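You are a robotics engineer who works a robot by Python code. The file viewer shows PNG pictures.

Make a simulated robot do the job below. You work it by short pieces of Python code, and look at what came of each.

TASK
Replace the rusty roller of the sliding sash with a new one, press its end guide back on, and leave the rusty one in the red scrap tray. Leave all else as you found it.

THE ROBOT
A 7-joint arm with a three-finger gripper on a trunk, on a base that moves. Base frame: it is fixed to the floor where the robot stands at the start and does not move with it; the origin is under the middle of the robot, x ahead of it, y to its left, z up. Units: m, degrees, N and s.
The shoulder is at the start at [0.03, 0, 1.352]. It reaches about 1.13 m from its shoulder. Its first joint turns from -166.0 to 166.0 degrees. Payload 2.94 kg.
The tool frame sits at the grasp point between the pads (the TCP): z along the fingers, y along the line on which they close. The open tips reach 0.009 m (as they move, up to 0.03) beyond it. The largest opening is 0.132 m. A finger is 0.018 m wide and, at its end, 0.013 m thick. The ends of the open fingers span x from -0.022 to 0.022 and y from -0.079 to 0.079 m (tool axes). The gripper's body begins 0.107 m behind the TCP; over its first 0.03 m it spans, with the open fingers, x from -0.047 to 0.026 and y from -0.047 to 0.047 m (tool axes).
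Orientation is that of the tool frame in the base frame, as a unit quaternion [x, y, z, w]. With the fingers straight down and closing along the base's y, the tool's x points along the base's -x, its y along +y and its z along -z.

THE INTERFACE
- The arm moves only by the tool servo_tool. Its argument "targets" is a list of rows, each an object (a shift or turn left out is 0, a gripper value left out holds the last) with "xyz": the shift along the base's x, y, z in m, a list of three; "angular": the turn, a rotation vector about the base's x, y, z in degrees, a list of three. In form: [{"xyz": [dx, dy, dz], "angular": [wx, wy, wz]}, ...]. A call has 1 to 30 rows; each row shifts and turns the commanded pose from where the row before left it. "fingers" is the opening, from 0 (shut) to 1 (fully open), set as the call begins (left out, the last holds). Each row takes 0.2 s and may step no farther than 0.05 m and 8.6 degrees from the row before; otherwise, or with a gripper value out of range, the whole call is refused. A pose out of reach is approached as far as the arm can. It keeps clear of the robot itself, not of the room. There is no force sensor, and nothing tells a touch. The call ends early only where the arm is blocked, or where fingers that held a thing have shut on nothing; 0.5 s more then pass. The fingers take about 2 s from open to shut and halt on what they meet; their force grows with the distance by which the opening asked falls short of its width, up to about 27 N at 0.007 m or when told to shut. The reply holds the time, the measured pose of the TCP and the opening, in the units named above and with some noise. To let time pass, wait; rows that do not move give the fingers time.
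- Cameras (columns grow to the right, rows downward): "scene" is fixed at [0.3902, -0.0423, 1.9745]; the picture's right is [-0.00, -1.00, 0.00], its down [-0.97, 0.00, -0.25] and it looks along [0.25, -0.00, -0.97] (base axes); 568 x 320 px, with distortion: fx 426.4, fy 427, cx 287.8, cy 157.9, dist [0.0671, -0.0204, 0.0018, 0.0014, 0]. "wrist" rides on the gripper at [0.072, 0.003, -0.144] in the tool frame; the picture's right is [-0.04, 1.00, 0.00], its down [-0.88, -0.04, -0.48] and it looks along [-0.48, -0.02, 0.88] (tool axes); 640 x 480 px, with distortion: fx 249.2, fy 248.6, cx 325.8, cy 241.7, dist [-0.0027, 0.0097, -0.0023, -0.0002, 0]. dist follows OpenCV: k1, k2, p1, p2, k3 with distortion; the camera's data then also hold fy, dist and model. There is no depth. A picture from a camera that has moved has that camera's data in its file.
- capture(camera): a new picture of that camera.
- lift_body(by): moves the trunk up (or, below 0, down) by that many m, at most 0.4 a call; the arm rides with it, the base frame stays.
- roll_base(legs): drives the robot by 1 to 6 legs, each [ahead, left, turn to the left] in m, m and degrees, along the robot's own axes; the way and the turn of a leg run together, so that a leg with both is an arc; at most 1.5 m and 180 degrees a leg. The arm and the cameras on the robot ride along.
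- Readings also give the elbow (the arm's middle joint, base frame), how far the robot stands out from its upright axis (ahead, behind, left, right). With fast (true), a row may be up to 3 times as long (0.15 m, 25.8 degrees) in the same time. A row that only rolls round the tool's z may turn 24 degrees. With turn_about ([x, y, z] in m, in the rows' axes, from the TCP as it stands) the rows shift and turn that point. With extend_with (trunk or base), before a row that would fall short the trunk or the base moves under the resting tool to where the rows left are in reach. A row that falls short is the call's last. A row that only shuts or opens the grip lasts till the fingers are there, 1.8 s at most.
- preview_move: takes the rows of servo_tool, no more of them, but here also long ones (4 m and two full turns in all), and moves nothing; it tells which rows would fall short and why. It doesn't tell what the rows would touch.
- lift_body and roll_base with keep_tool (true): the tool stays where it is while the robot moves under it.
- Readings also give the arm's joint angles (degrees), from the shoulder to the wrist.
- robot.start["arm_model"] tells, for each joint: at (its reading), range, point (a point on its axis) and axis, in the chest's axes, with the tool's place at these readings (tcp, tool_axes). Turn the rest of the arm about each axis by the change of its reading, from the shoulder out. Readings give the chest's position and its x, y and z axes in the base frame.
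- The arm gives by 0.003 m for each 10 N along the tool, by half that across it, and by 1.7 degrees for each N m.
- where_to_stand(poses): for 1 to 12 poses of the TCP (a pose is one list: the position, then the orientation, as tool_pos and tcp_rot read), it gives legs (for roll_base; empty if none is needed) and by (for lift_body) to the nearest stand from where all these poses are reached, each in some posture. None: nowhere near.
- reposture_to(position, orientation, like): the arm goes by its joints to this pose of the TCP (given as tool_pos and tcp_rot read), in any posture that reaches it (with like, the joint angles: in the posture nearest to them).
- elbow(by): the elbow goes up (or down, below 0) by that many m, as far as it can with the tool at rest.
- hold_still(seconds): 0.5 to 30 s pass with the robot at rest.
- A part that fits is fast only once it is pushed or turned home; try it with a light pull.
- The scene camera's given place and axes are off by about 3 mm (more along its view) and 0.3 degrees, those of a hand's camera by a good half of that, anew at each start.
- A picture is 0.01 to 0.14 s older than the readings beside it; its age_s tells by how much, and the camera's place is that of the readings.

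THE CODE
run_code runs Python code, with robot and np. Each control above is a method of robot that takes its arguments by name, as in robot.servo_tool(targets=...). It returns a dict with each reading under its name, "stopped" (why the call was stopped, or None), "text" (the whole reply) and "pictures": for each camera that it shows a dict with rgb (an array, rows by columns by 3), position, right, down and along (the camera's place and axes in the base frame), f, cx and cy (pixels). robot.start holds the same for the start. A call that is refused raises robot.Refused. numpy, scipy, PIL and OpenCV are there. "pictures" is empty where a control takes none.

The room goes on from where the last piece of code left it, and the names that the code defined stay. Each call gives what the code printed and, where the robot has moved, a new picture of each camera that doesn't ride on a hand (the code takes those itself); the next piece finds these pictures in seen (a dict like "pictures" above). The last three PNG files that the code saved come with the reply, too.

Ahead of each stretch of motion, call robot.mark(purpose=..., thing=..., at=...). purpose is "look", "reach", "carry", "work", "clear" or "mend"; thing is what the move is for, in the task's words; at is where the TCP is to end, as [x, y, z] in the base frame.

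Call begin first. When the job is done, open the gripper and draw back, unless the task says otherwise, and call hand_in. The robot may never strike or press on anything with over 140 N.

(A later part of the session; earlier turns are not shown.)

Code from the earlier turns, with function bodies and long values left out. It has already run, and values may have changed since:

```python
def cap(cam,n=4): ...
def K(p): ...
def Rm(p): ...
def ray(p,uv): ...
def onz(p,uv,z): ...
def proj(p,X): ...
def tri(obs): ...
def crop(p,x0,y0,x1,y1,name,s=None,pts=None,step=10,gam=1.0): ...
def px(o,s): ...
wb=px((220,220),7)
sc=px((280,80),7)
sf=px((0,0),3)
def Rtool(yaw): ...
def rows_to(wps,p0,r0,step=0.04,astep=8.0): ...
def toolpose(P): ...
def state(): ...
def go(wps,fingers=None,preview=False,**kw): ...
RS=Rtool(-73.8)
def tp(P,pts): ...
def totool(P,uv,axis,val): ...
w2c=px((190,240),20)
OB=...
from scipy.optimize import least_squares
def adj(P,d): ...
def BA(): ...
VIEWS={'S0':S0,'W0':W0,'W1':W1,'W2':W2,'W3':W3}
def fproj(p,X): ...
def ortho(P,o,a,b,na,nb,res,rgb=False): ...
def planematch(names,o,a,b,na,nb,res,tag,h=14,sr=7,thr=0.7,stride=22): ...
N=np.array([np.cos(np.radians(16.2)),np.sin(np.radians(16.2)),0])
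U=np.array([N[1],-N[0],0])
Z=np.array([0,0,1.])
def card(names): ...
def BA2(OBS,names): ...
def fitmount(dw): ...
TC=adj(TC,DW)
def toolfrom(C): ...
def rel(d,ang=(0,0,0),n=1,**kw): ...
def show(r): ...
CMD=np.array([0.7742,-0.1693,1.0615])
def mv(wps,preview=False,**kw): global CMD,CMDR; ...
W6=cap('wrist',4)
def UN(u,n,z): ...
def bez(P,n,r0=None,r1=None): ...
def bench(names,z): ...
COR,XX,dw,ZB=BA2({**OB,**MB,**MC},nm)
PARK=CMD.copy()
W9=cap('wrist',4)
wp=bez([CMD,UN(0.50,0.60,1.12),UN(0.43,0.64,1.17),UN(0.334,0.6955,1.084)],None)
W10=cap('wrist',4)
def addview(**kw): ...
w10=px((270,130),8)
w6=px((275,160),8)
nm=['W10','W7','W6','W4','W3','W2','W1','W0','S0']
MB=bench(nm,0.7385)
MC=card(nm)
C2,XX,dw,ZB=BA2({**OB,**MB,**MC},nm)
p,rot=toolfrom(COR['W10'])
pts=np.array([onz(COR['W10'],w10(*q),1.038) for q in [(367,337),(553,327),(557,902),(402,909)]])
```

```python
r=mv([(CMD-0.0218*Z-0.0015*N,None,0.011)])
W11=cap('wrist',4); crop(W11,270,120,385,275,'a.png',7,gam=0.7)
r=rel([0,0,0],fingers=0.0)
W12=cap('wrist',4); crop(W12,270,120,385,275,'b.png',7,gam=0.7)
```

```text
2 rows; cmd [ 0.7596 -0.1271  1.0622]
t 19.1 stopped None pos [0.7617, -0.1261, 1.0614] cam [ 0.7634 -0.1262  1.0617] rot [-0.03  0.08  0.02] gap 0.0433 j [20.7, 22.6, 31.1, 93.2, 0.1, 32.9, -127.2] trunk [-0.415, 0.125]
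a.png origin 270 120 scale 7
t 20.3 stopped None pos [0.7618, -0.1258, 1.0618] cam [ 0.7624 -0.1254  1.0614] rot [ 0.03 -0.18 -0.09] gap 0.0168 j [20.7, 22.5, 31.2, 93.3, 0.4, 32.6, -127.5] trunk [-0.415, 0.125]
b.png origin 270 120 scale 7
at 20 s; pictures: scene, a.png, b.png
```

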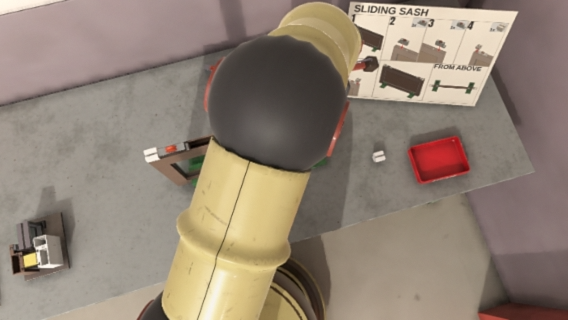

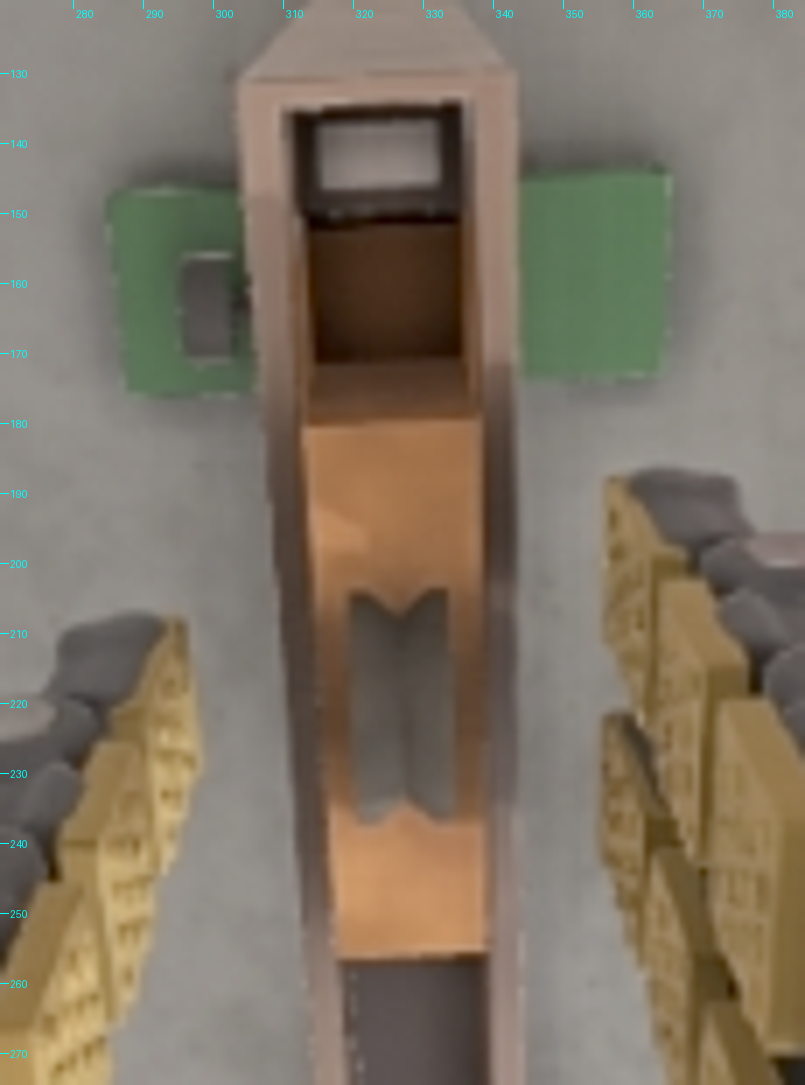

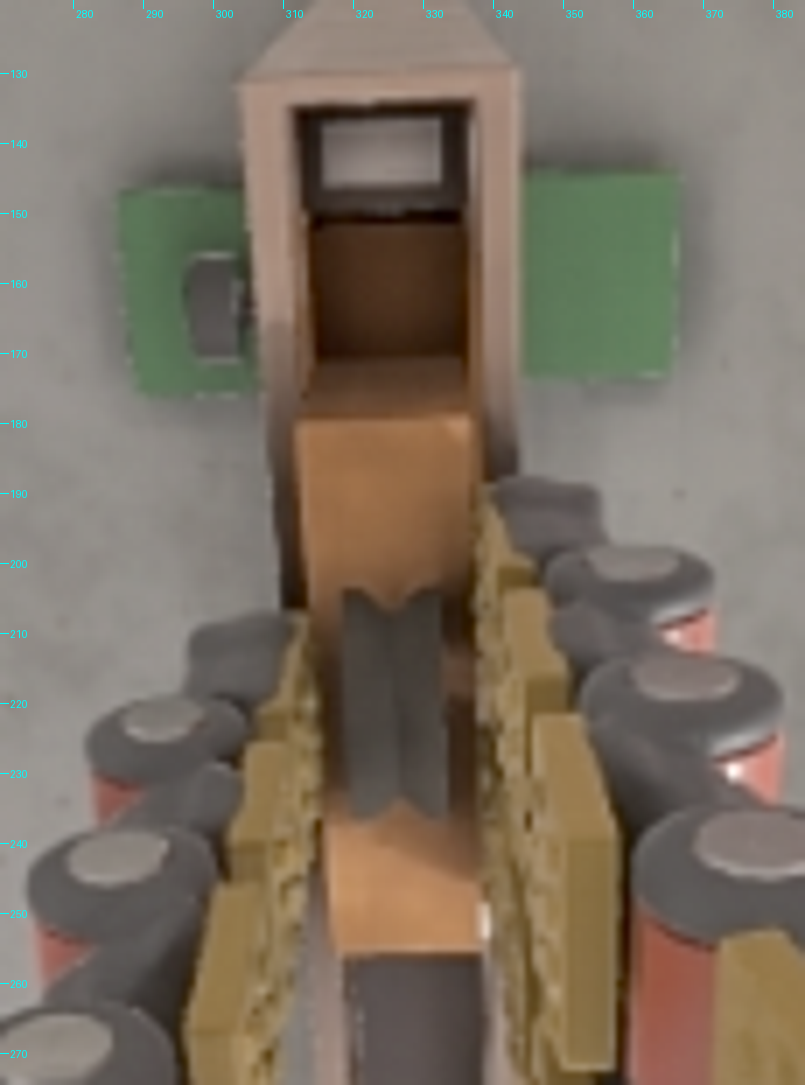

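```python
ROLL_CMD=CMD.copy()
robot.mark(purpose='work',thing='rusty roller',at=(CMD+0.055*Z).tolist())
r=mv([(CMD+0.03*Z,None,0.0061),(CMD+0.055*Z,None,0.013)])
W13=cap('wrist',4); crop(W13,270,105,385,275,'a.png',6,gam=0.7)
tr=np.array([tri([(COR['S0'],a),(COR['W0'],b)])[0] for a,b in [(sc(1243,394),wb(293,462)),(sc(1329,634),wb(184,258)),(sc(912,474),wb(626,380)),(sc(992,722),wb(540,160))]])
print(np.c_[tr@U,tr@N,tr[:,2]])
```

```text
7 rows; cmd [ 0.7596 -0.1271  1.1172]
t 22.1 stopped None pos [0.7612, -0.1245, 1.1181] cam [ 0.7602 -0.1241  1.1162] rot [-0.   -0.3  -0.03] gap 0.0168 j [20.6, 17.8, 28.9, 94.9, 0.4, 37.8, -127.3] trunk [-0.415, 0.125]
a.png origin 270 105 scale 6
[[0.7353 0.5935 0.7682]
 [0.7265 0.4873 0.7765]
 [0.592  0.5992 0.7682]
 [0.5836 0.4907 0.7774]]
at 22 s; pictures: scene, a.png
```

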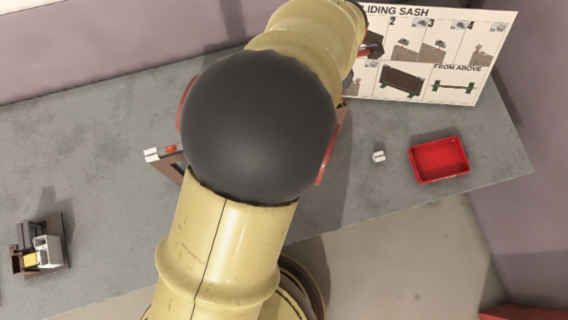

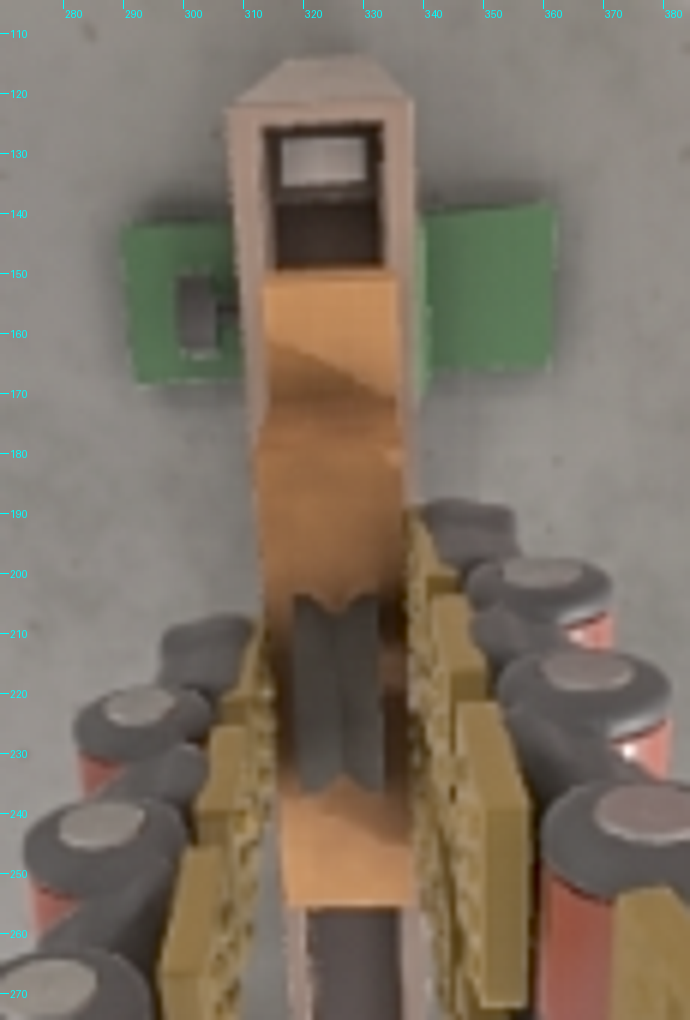

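```python
T=UN(0.652,0.542,0.8035)
wp=bez([CMD,UN(0.60,0.56,1.135),UN(0.652,0.542,1.0),T+0.02*Z],None)+[(T,None,0.007)]
print(np.array([[w[0]@U,w[0]@N,w[0][2]] for w in wp]))
t=mv(wp,preview=True); assert 'every row' in t
robot.mark(purpose='carry',thing='rusty roller',at=T.tolist())
r=mv(wp)
W14=cap('wrist',4); S14=cap('scene',8); crop(W14,200,60,460,340,'a.png',4); crop(S14,295,85,365,135,'b.png',20,gam=0.7)
```

```text
[[0.3712 0.6753 1.1187]
 [0.4084 0.6567 1.118 ]
 [0.4456 0.6383 1.1145]
 [0.4824 0.6203 1.1074]
 [0.5184 0.6029 1.0956]
 [0.5524 0.5866 1.0781]
 [0.5829 0.5723 1.0537]
 [0.6081 0.5608 1.0228]
 [0.6268 0.5524 0.9866]
 [0.6395 0.547  0.9473]
 [0.6471 0.5439 0.9066]
 [0.6509 0.5424 0.8651]
 [0.652  0.542  0.8235]
 [0.652  0.542  0.8035]]
16 every row is in reach
16 rows; cmd [ 0.7024 -0.4749  0.8035]
t 25.6 stopped None pos [0.7055, -0.4752, 0.8031] cam [ 0.7042 -0.4731  0.8034] rot [ 0.11 -0.29  0.02] gap 0.0168 j [49.6, 70.1, 20.8, 53.2, 0.7, 35.7, -156.7] trunk [-0.415, 0.125]
a.png origin 200 60 scale 4
b.png origin 295 85 scale 20
at 26 s; pictures: scene, a.png, b.png
```

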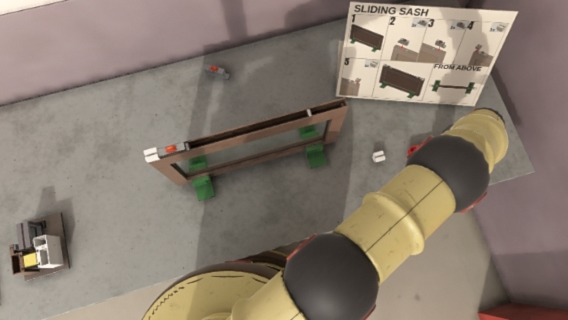

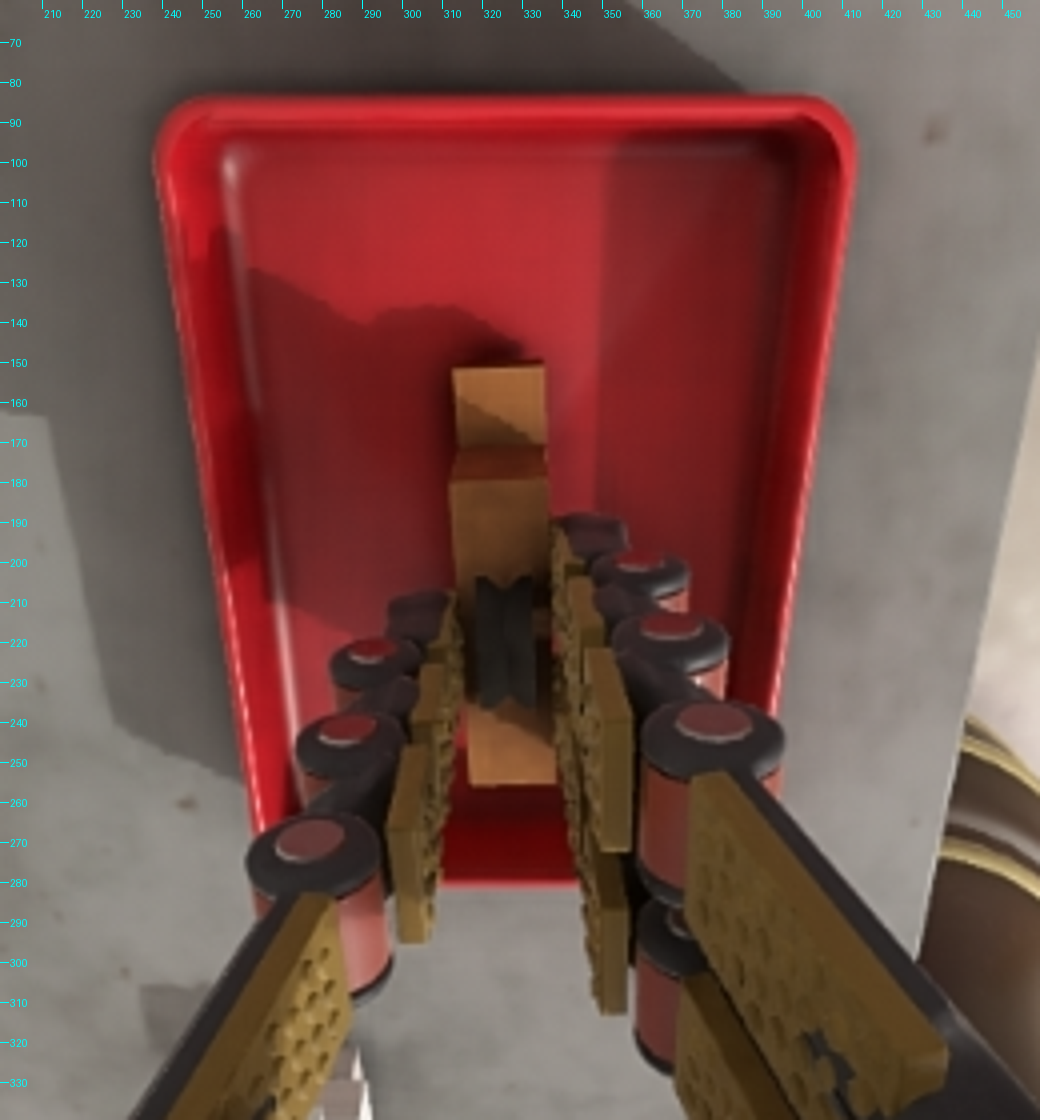

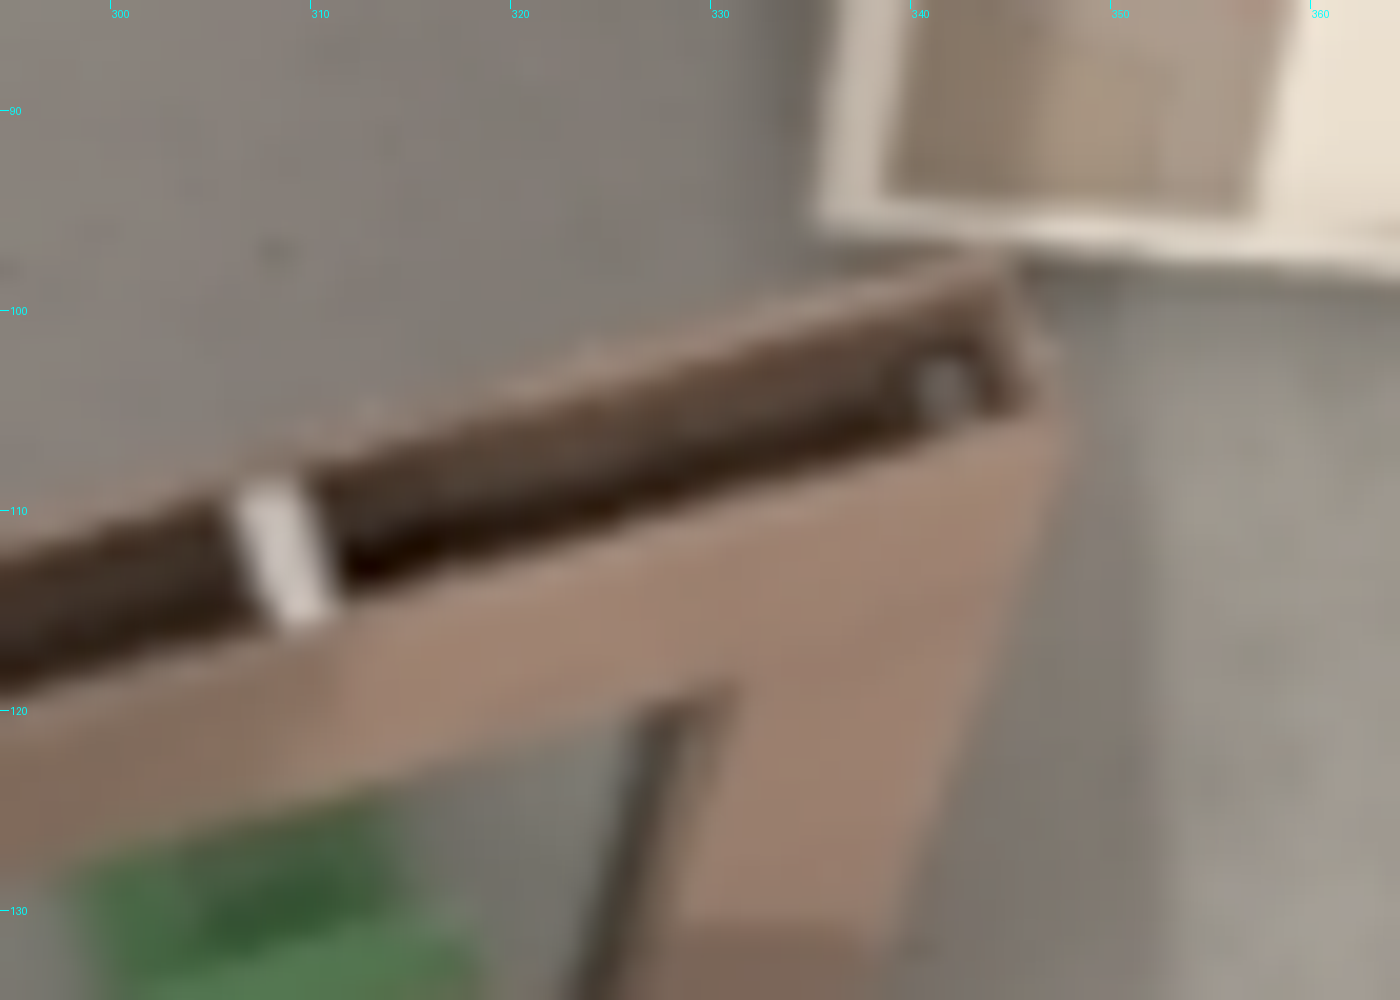

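```python
robot.mark(purpose='clear',thing='rusty roller',at=(CMD+0.05*Z).tolist())
r=rel([0,0,0],fingers=0.30)
W15=cap('wrist',4); crop(W15,200,60,460,340,'a.png',3)
wc=np.array([0.7045,-0.474,0.8033+0.268])
pts=[wc]+[wc+rad*np.array([np.cos(a),np.sin(a),0]) for rad in (0.05,0.07) for a in np.radians(np.arange(0,360,10))]
crop(S14,420,70,540,190,'b.png',8,pts=proj(COR['S0'],pts))
print([onz(COR['S0'],sf(*q),ZB)@N for q in [(0,321),(300,245),(610,166),(1030,55)]])
c=np.array([onz(COR['W2'],w2c(*q),0.7765) for q in [(287,423),(430,480),(280,815),(165,770)]]); print(c,c.mean(0)); d=c[:2].mean(0)-c[2:].mean(0); print(np.degrees(np.arctan2(d[1],d[0])),np.linalg.norm(d))
```

```text
t 26.8 stopped None pos [0.7041, -0.4736, 0.802] cam [ 0.7026 -0.4724  0.7995] rot [ 0.02 -0.31  0.03] gap 0.0395 j [49.6, 70.0, 21.0, 53.4, 0.4, 35.2, -156.4] trunk [-0.415, 0.125]
a.png origin 200 60 scale 3
b.png origin 420 70 scale 8
[np.float64(1.0742202279229855), np.float64(1.075531150261622), np.float64(1.075701035552594), np.float64(1.0760153837205526)]
[[0.9904 0.1497 0.7765]
 [0.9734 0.1541 0.7765]
 [0.9906 0.2105 0.7765]
 [1.0047 0.2066 0.7765]] [0.9898 0.1802 0.7765]
-105.51213191482117 0.05881065787585115
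at 27 s; pictures: scene, a.png, b.png
```

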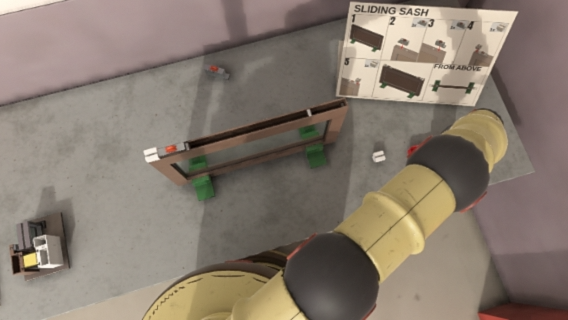

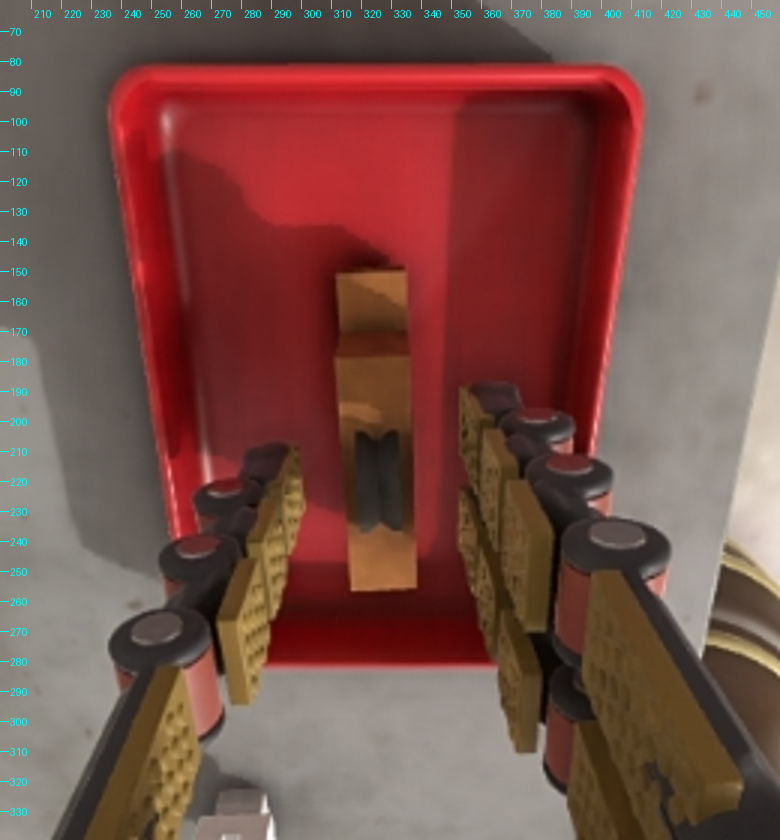

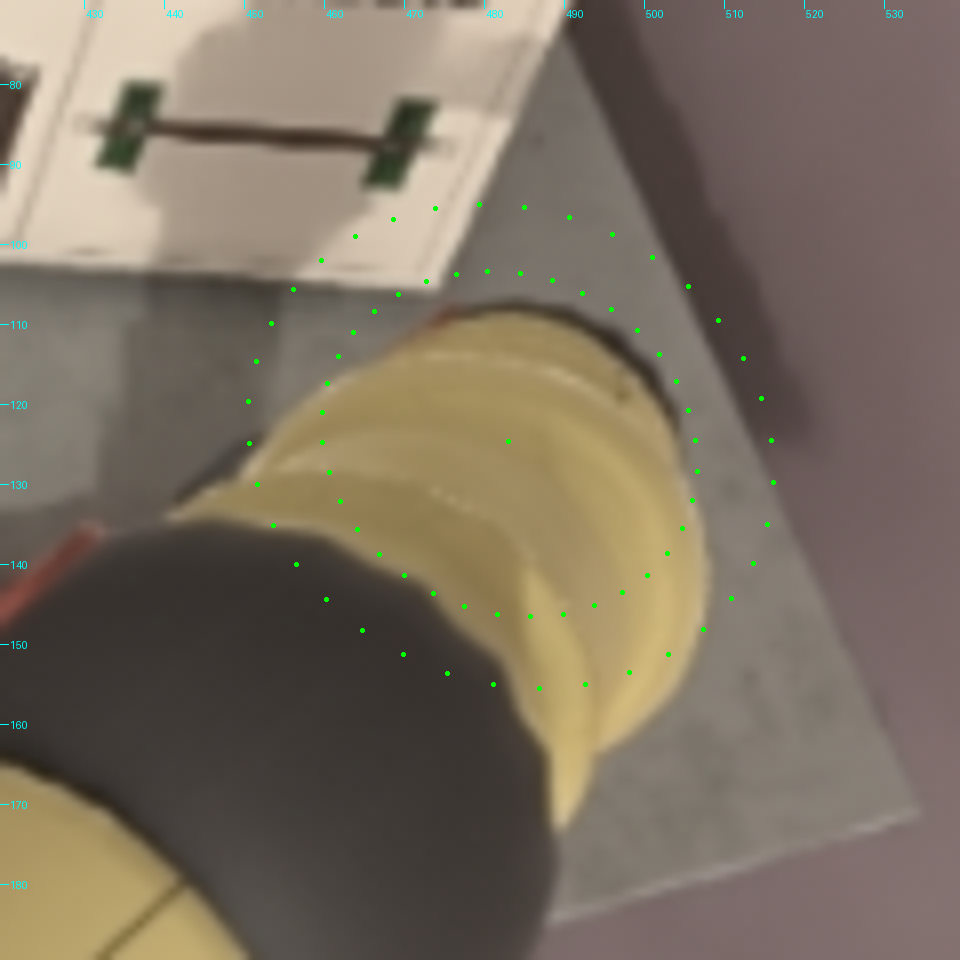

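```python
RN=Rtool(-105.5); NR=np.array([0.9900,0.1812,0.7765])
OFF=np.array([0.0018,0.0015,-0.0008])  # actual minus commanded
tgt=np.array([NR[0],NR[1],0.845])-OFF
wp=bez([CMD,UN(0.63,0.55,1.20),UN(0.11,0.98,1.29),tgt],None,RS,RN)
print(np.array([[w[0]@U,w[0]@N,w[0][2]] for w in wp]))
assert all(w[0][2]>1.10 for w in wp if w[0]@U<0.46 and 0.61<w[0]@N<0.78)
t=mv(wp,preview=True); assert 'every row' in t
robot.mark(purpose='reach',thing='new roller',at=[0.99,0.181,0.799])
r=mv(wp)
W16=cap('wrist',4); crop(W16,270,125,385,260,'a.png',8,gam=0.7); crop(W16,0,0,640,480,'w.png',2,step=50)
```

```text
[[0.6479 0.5444 0.844 ]
 [0.64   0.5499 0.8837]
 [0.6284 0.5585 0.9218]
 [0.6132 0.5702 0.9578]
 [0.5947 0.5847 0.9911]
 [0.5734 0.6017 1.0215]
 [0.5497 0.6208 1.0486]
 [0.5239 0.6416 1.0724]
 [0.4964 0.6639 1.0928]
 [0.4677 0.6874 1.1097]
 [0.4379 0.7118 1.1232]
 [0.4074 0.737  1.1331]
 [0.3763 0.7627 1.1393]
 [0.345  0.7888 1.1418]
 [0.3137 0.8149 1.1403]
 [0.2827 0.8409 1.1346]
 [0.2525 0.8663 1.1244]
 [0.2236 0.8909 1.1094]
 [0.1966 0.914  1.0895]
 [0.1721 0.9351 1.0646]
 [0.1509 0.9537 1.0352]
 [0.1335 0.9692 1.0017]
 [0.1201 0.9814 0.9651]
 [0.1108 0.9903 0.9264]
 [0.1053 0.9961 0.8864]
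 [0.1031 0.9991 0.8458]]
26 every row is in reach
26 rows; cmd [0.9882 0.1797 0.8458]
t 33.2 stopped None pos [0.9905, 0.1814, 0.8412] cam [0.9895 0.181  0.841 ] rot [ -0.37  -0.1  -31.7 ] gap 0.0395 j [-8.6, 71.0, 18.3, 47.4, -0.5, 42.8, -65.7] trunk [-0.415, 0.125]
a.png origin 270 125 scale 8
w.png origin 0 0 scale 2
at 33 s; pictures: scene, a.png, w.png
```

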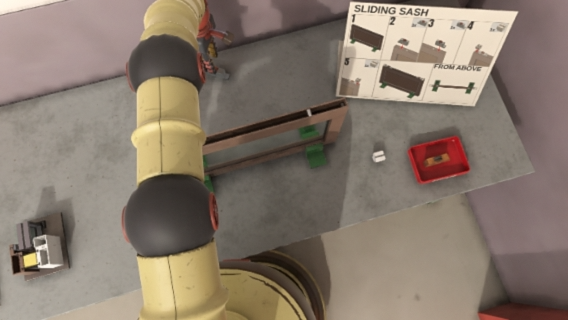

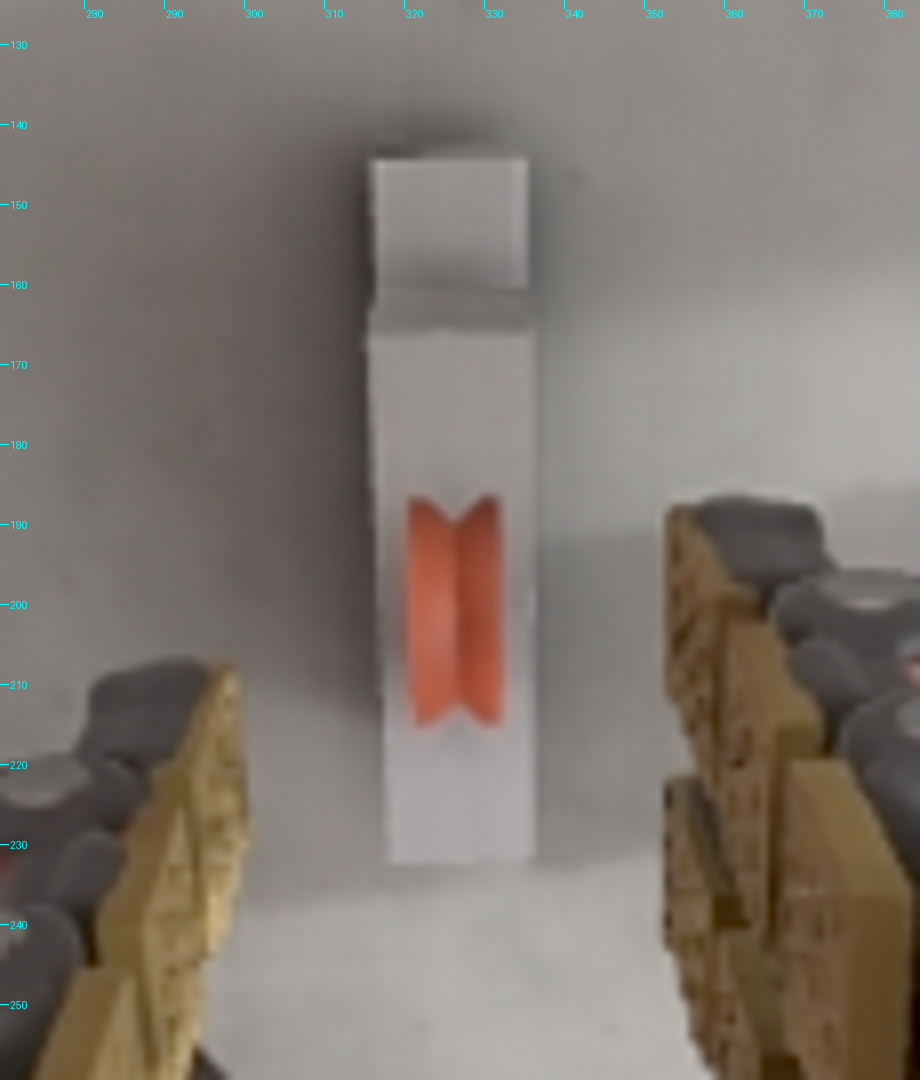

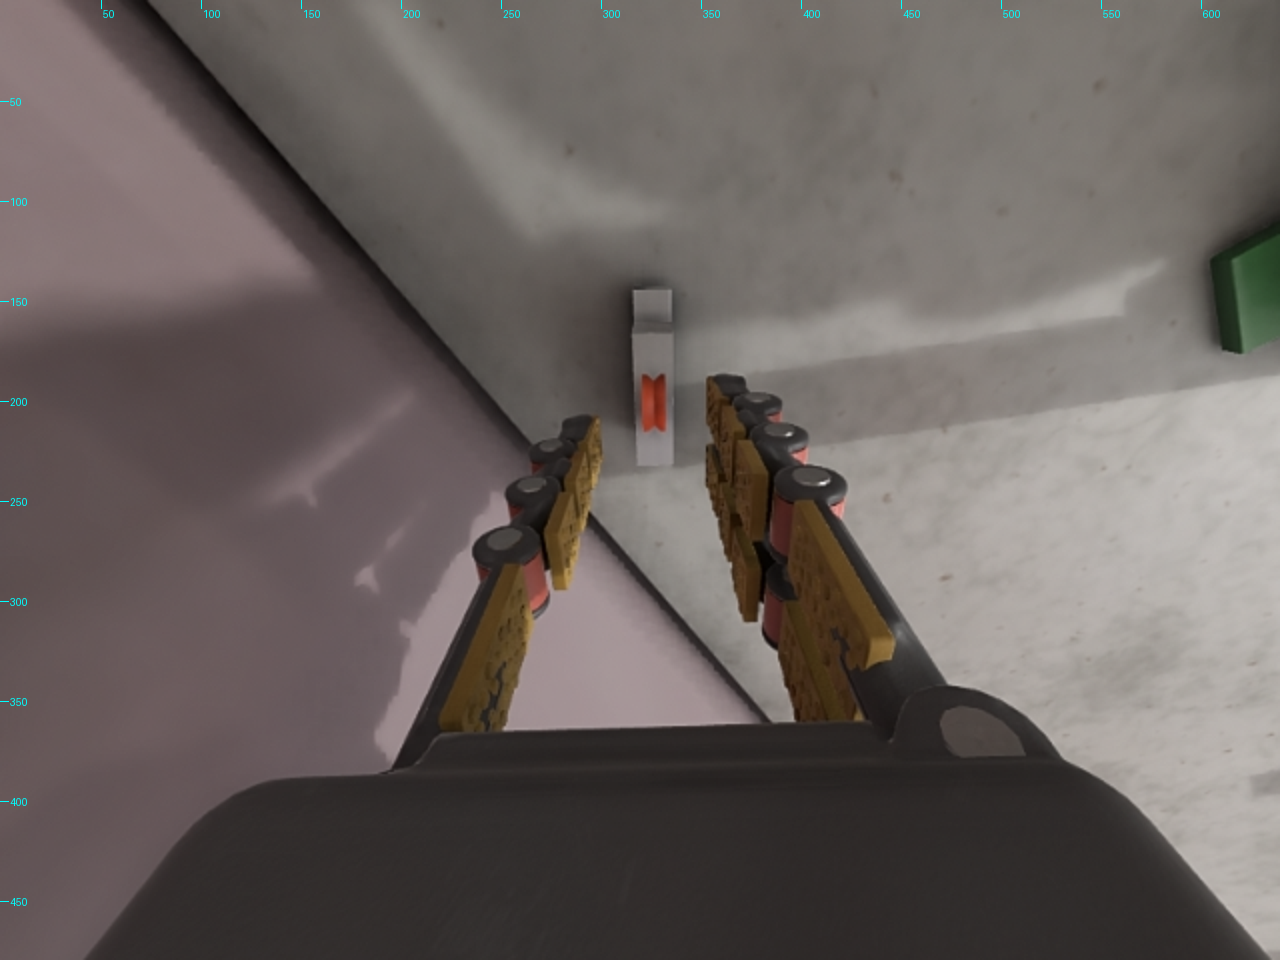

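```python
w16=px((270,125),8); w11=px((270,120),7)
def fitrect(uvs,L,Wd):
    M=np.array([[L/2,-Wd/2],[L/2,Wd/2],[-L/2,Wd/2],[-L/2,-Wd/2]])
    def f(v):
        c,s=np.cos(v[3]),np.sin(v[3]); X=np.c_[M@np.array([[c,s],[-s,c]])+v[:2],np.full(4,v[2])]
        return (fproj(TC,X)-np.array(uvs)).ravel()
    s=least_squares(f,[0,0,0.03,0],x_scale=0.001); return np.r_[s.x[:3],np.degrees(s.x[3])],np.round(s.fun,1)
print('W10',*fitrect([w10(*q) for q in [(367,337),(553,327),(557,902),(402,909)]],0.061,0.017))
print('W11',*fitrect([w11(*q) for q in [(303,427),(482,419),(488,953),(337,958)]],0.061,0.017))
print('W12',*fitrect([w11(*q) for q in [(296,421),(473,414),(481,950),(331,955)]],0.061,0.017))
f16=fitrect([w16(*q) for q in [(367,336),(536,329),(534,858),(387,865)]],0.061,0.017); print('W16',*f16)
print(onz(TC,w16(450,158),0.0645+0.025),onz(TC,px((270,105),6)(327,280),0.048))
```

```text
W10 [0.     0.0017 0.0449 0.2663] [ 0.2 -0.2 -0.3  0.2  0.2  0.1 -0.1 -0.1]
W11 [-0.0017  0.0005  0.0256  0.2922] [ 0.3 -0.2 -0.3  0.  -0.1  0.1  0.2  0.1]
W12 [-0.0011 -0.0002  0.0255  0.2784] [ 0.1 -0.1 -0.1 -0.  -0.   0.   0.   0. ]
W16 [-0.0008  0.0004  0.0672  1.3105] [ 0.2 -0.3 -0.3  0.2 -0.1  0.3  0.2 -0.2]
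[0.0439 0.0016 0.0895] [0.0442 0.0002 0.048 ]
at 33 s; pictures: none, as the robot has not moved
```

```python
p,rot=toolpose(W16)
d=rot.apply([0.0003,0.0006,0.0419]); RN=Rtool(-106.5)
r=mv([(CMD+d,RN,0.015)])
W17=cap('wrist',4); crop(W17,270,120,385,275,'a.png',7,gam=0.7,pts=[w11(*q) for q in [(296,421),(473,414),(481,950),(331,955)]])
```

```text
3 rows; cmd [0.9875 0.1793 0.8039]
t 34.8 stopped None pos [0.9897, 0.18, 0.8015] cam [0.9883 0.1804 0.8016] rot [  0.13  -0.16 -32.69] gap 0.0395 j [-8.4, 76.1, 17.5, 43.8, 0.0, 41.9, -65.3] trunk [-0.415, 0.125]
a.png origin 270 120 scale 7
at 35 s; pictures: scene, a.png
```

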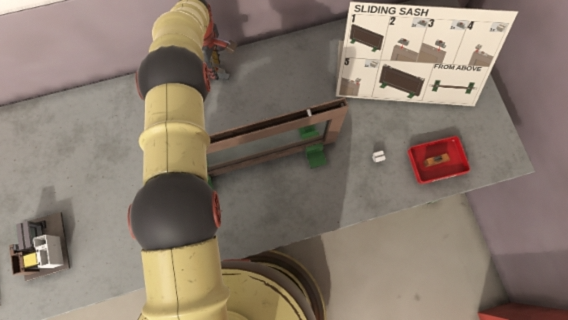

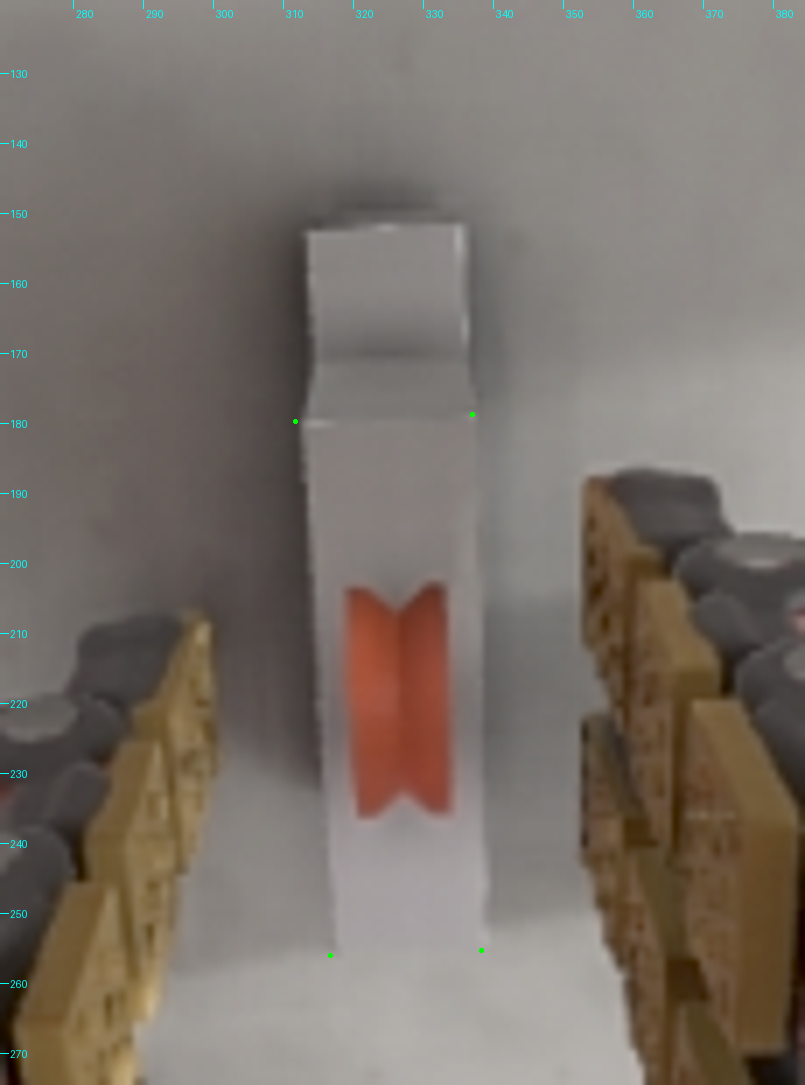

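```python
r=robot.servo_tool(targets=[{'xyz':[0,0,-0.0015]}]+[{'xyz':[0,0,0]}]*4,fingers=0.0); CMD=CMD-0.0015*Z; show(r)
W18=cap('wrist',6); crop(W18,270,120,385,275,'a.png',7,gam=0.8,pts=[w11(*q) for q in [(296,421),(473,414),(481,950),(331,955)]])
```

```text
t 35.9 stopped None pos [0.9911, 0.1805, 0.8019] cam [0.9909 0.1815 0.8005] rot [  0.01  -0.23 -32.67] gap 0.0168 j [-8.5, 76.3, 17.4, 43.6, -0.1, 42.2, -65.2] trunk [-0.415, 0.125]
a.png origin 270 120 scale 7
at 36 s; pictures: scene, a.png
```

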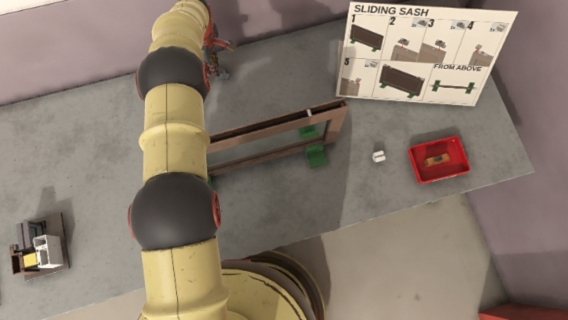

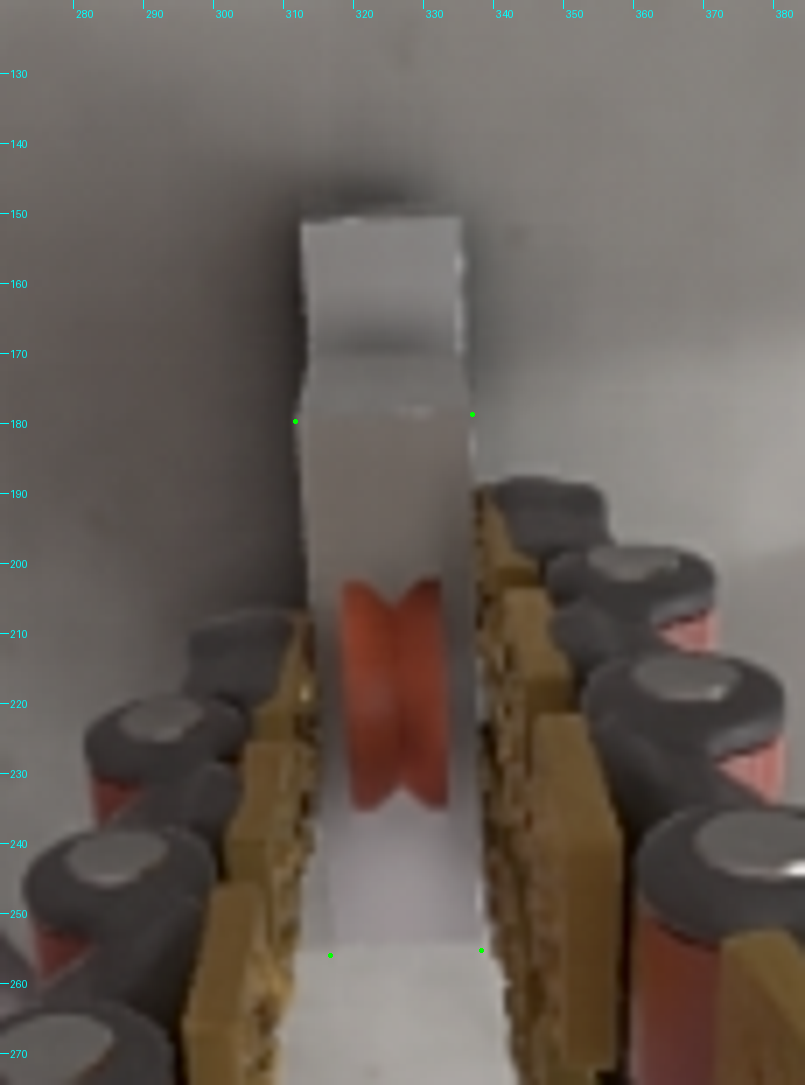

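```python
tgt=ROLL_CMD+0.042*Z-0.0007*U
wp=bez([CMD,UN(0.11,0.99,1.13),UN(0.28,0.76,1.23),tgt],None,RN,RS)
wp=[(CMD+0.012*Z,None,0.02)]+wp
print(np.array([[w[0]@U,w[0]@N,w[0][2]] for w in wp]))
t=mv(wp,preview=True); assert 'every row' in t
robot.mark(purpose='carry',thing='new roller',at=(ROLL_CMD+OFF).tolist())
r=mv(wp)
W19=cap('wrist',6); crop(W19,270,105,385,275,'a.png',6,gam=0.8); crop(W19,295,110,355,190,'b.png',13,gam=0.8); crop(W19,290,235,370,365,'c.png',8,gam=0.8)
```

```text
[[0.1033 0.9983 0.8144]
 [0.1051 0.9961 0.8434]
 [0.1088 0.9912 0.8841]
 [0.1145 0.9835 0.9241]
 [0.1225 0.9727 0.963 ]
 [0.1329 0.9588 1.0003]
 [0.1457 0.9416 1.0354]
 [0.1609 0.9212 1.0677]
 [0.1785 0.8976 1.0964]
 [0.1984 0.8711 1.1208]
 [0.2202 0.8419 1.1398]
 [0.2437 0.8106 1.1523]
 [0.2684 0.778  1.1567]
 [0.293  0.7457 1.1511]
 [0.3156 0.7164 1.1335]
 [0.3333 0.694  1.1042]]
16 every row is in reach
16 rows; cmd [ 0.7594 -0.1264  1.1042]
t 40.2 stopped None pos [0.7606, -0.1288, 1.1025] cam [ 0.7602 -0.1288  1.1024] rot [-0.   -0.28 -0.11] gap 0.0168 j [21.1, 18.5, 31.1, 93.6, 0.3, 36.3, -127.6] trunk [-0.415, 0.125]
a.png origin 270 105 scale 6
b.png origin 295 110 scale 13
c.png origin 290 235 scale 8
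at 40 s; pictures: scene, a.png, b.png, c.png
```

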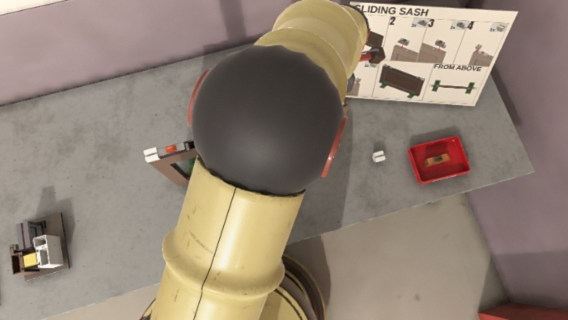

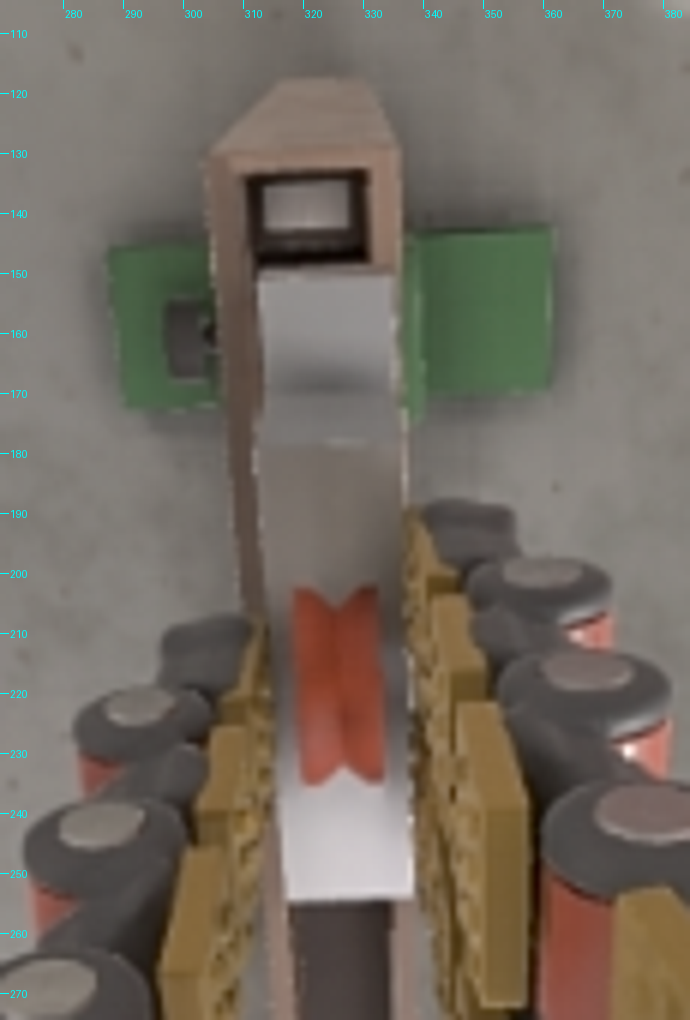

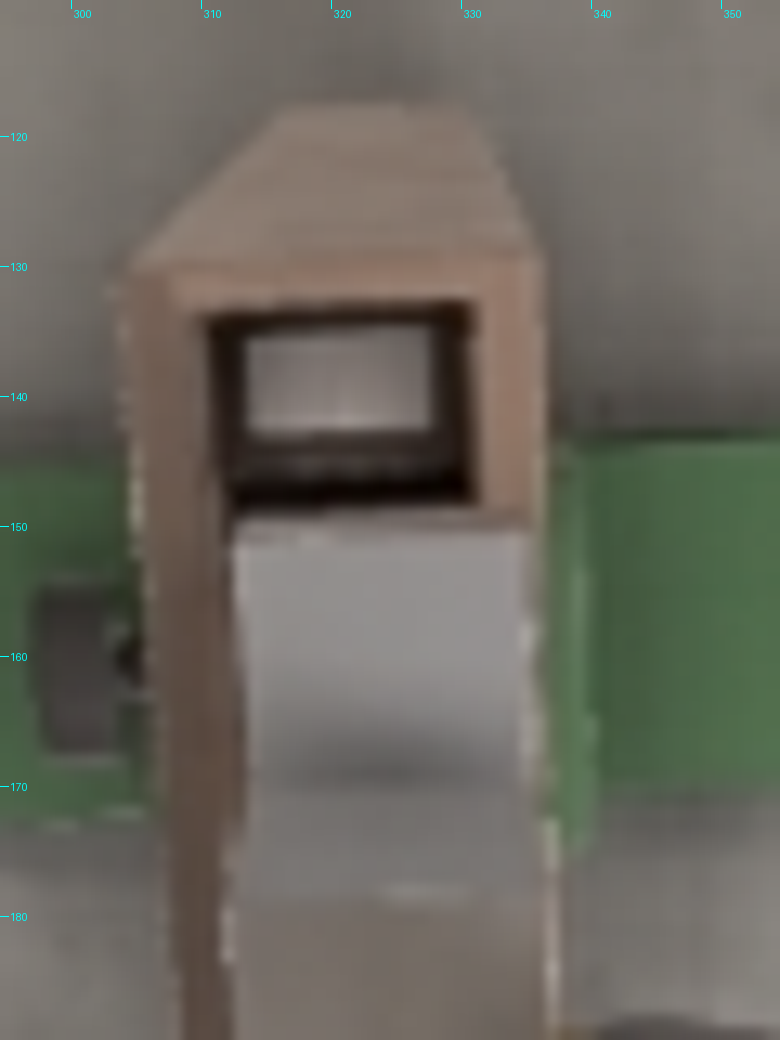

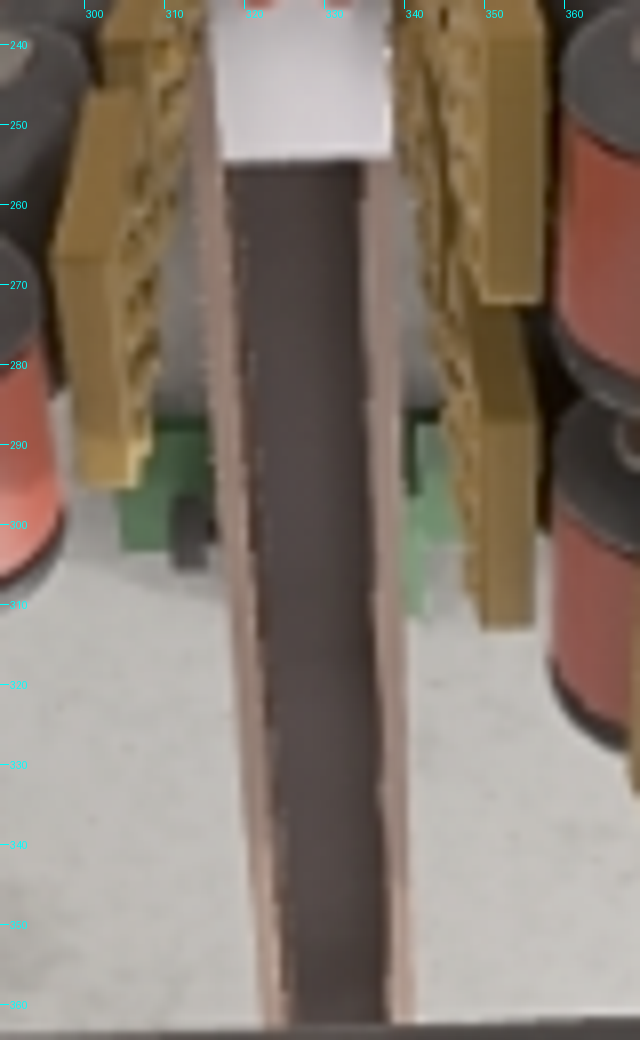

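```python
from scipy.ndimage import map_coordinates, gaussian_filter1d
ZS=1.0305
def edge(P,A,B,side,n=9,sign=0,ch=None):
    # strongest edge along tool-frame segment A->B, averaged over +-side
    t=np.linspace(0,1,161); X=np.array(A)[None,None]+t[None,:,None]*(np.array(B)-np.array(A))+np.linspace(-1,1,n)[:,None,None]*np.array(side)
    uv=fproj(TC,X); pr=np.stack([map_coordinates(P['rgb'][...,c].astype(float),[uv[...,1],uv[...,0]],order=3).mean(0) for c in range(3)],1)
    g=gaussian_filter1d(pr,3,axis=0,order=1); g=np.linalg.norm(g,axis=1) if sign==0 else sign*g.sum(1)
    i=g.argmax(); lo=hi=i
    while lo>0 and g[lo]>0.5*g[i]: lo-=1
    while hi<160 and g[hi]>0.5*g[i]: hi+=1
    w=np.maximum(g[lo:hi+1]-0.5*g[i],0); tt=(t[lo:hi+1]*w).sum()/w.sum()
    return np.array(A)+tt*(np.array(B)-np.array(A))
def sashpose(P,ztcp,x0,y0,name=None):
    z=ztcp-ZS
    e=edge(P,[x0-0.004,y0,z],[x0+0.004,y0,z],[0,0.006,0],sign=1); x=e[0]
    l=edge(P,[x-0.002,y0-0.017,z],[x-0.002,y0-0.0112,z],[0.003,0,0]); r_=edge(P,[x-0.002,y0+0.017,z],[x-0.002,y0+0.0112,z],[0.003,0,0])
    li=edge(P,[x-0.004,y0-0.012,z],[x-0.004,y0-0.006,z],[0.002,0,0],sign=-1); ri=edge(P,[x-0.004,y0+0.012,z],[x-0.004,y0+0.006,z],[0.002,0,0],sign=-1)
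    xf=onz(TC,(331,348),z)[0]
    lf=edge(P,[xf,y0-0.020,z],[xf,y0-0.0105,z],[0.01,0,0],sign=-1); rf=edge(P,[xf,y0+0.020,z],[xf,y0+0.0105,z],[0.01,0,0],sign=-1)
    yc=(l[1]+r_[1])/2; yf=(lf[1]+rf[1])/2
    print('slot end x %.4f  y(outer) %.4f w %.4f  y(inner) %.4f w %.4f  far y %.4f w %.4f yaw %.2f'%(x,yc,r_[1]-l[1],(li[1]+ri[1])/2,ri[1]-li[1],yf,rf[1]-lf[1],np.degrees((yc-yf)/(x-xf))))
    return x,yc,yf
sashpose(W10,1.083,0.056,0.0017); sashpose(W11,1.0614,0.055,0.0003); sashpose(W12,1.0614,0.055,0.0005); sashpose(W13,1.1168,0.058,-0.0005); sashpose(W19,1.1025,0.053,-0.0025)
def rollerpose(P):
    z=0.023
    b=edge(P,[-0.033,0,z],[-0.026,0,z],[0,0.004,0],sign=1)
    wl=edge(P,[0.0,-0.0065,z-0.004],[0.0,-0.003,z-0.004],[0.006,0,0]); 
    t=edge(P,[0.048,0,0.048],[0.042,0,0.048],[0,0.004,0],sign=1)
    w1_=edge(P,[0.016,-0.0035,z],[0.008,-0.0035,z],[0,0.0005,0]); w2_=edge(P,[-0.018,-0.0035,z],[-0.010,-0.0035,z],[0,0.0005,0])
    print('blunt %.4f tail %.4f wheel ends %.4f %.4f wheel left %.4f'%(b[0],t[0],w1_[0],w2_[0],wl[1]))
for P in (W11,W12,W13,W19): rollerpose(P)
w19=px((295,110),13)
print([onz(TC,w19(*q),z) for q,z in [((233,545),0.048),((530,530),0.048),((224,910),0.023),((556,895),0.023)]])
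w19c=px((290,235),8); print([onz(TC,w19c(*q),0.023) for q in [(219,163),(392,157)]])
```

```text
slot end x 0.0577  y(outer) 0.0018 w 0.0260  y(inner) 0.0016 w 0.0162  far y 0.0015 w 0.0253 yaw 0.09
slot end x 0.0569  y(outer) 0.0005 w 0.0259  y(inner) 0.0008 w 0.0174  far y 0.0002 w 0.0252 yaw 0.09
slot end x 0.0571  y(outer) 0.0008 w 0.0257  y(inner) 0.0007 w 0.0163  far y 0.0006 w 0.0253 yaw 0.07
slot end x 0.0594  y(outer) -0.0001 w 0.0261  y(inner) 0.0002 w 0.0170  far y -0.0002 w 0.0253 yaw 0.02
slot end x 0.0546  y(outer) -0.0027 w 0.0264  y(inner) -0.0022 w 0.0164  far y -0.0022 w 0.0252 yaw -0.13
blunt -0.0306 tail 0.0437 wheel ends 0.0128 -0.0138 wheel left -0.0048
blunt -0.0300 tail 0.0439 wheel ends 0.0130 -0.0132 wheel left -0.0055
blunt -0.0301 tail 0.0454 wheel ends 0.0130 -0.0134 wheel left -0.0055
blunt -0.0290 tail 0.0459 wheel ends 0.0138 -0.0121 wheel left -0.0052
[array([ 0.0444, -0.0082,  0.048 ]), array([0.0445, 0.0085, 0.048 ]), array([ 0.0302, -0.0086,  0.023 ]), array([0.0302, 0.0086, 0.023 ])]
[array([-0.029 , -0.0086,  0.023 ]), array([-0.0291,  0.0083,  0.023 ])]
at 40 s; pictures: none, as the robot has not moved
```

```python
r=mv([(CMD-0.0032*U+0.0025*N-0.007*Z,None,0.005)])
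W20=cap('wrist',6); zz=(r['tool_pos'][2]+toolpose(W20)[0][2])/2; sashpose(W20,zz,0.058,0); rollerpose(W20); crop(W20,295,110,355,190,'b.png',13,gam=0.8)
```

```text
2 rows; cmd [ 0.7609 -0.1227  1.0972]
t 41.2 stopped None pos [0.7625, -0.1236, 1.0955] cam [ 0.7605 -0.123   1.0948] rot [-0.08 -0.26 -0.08] gap 0.0168 j [20.4, 18.9, 31.4, 93.6, 0.3, 35.5, -127.0] trunk [-0.415, 0.125]
slot end x 0.0606  y(outer) 0.0010 w 0.0258  y(inner) 0.0010 w 0.0163  far y -0.0003 w 0.0225 yaw 0.28
blunt -0.0290 tail 0.0459 wheel ends 0.0138 -0.0121 wheel left -0.0052
b.png origin 295 110 scale 13
at 41 s; pictures: scene, b.png
```

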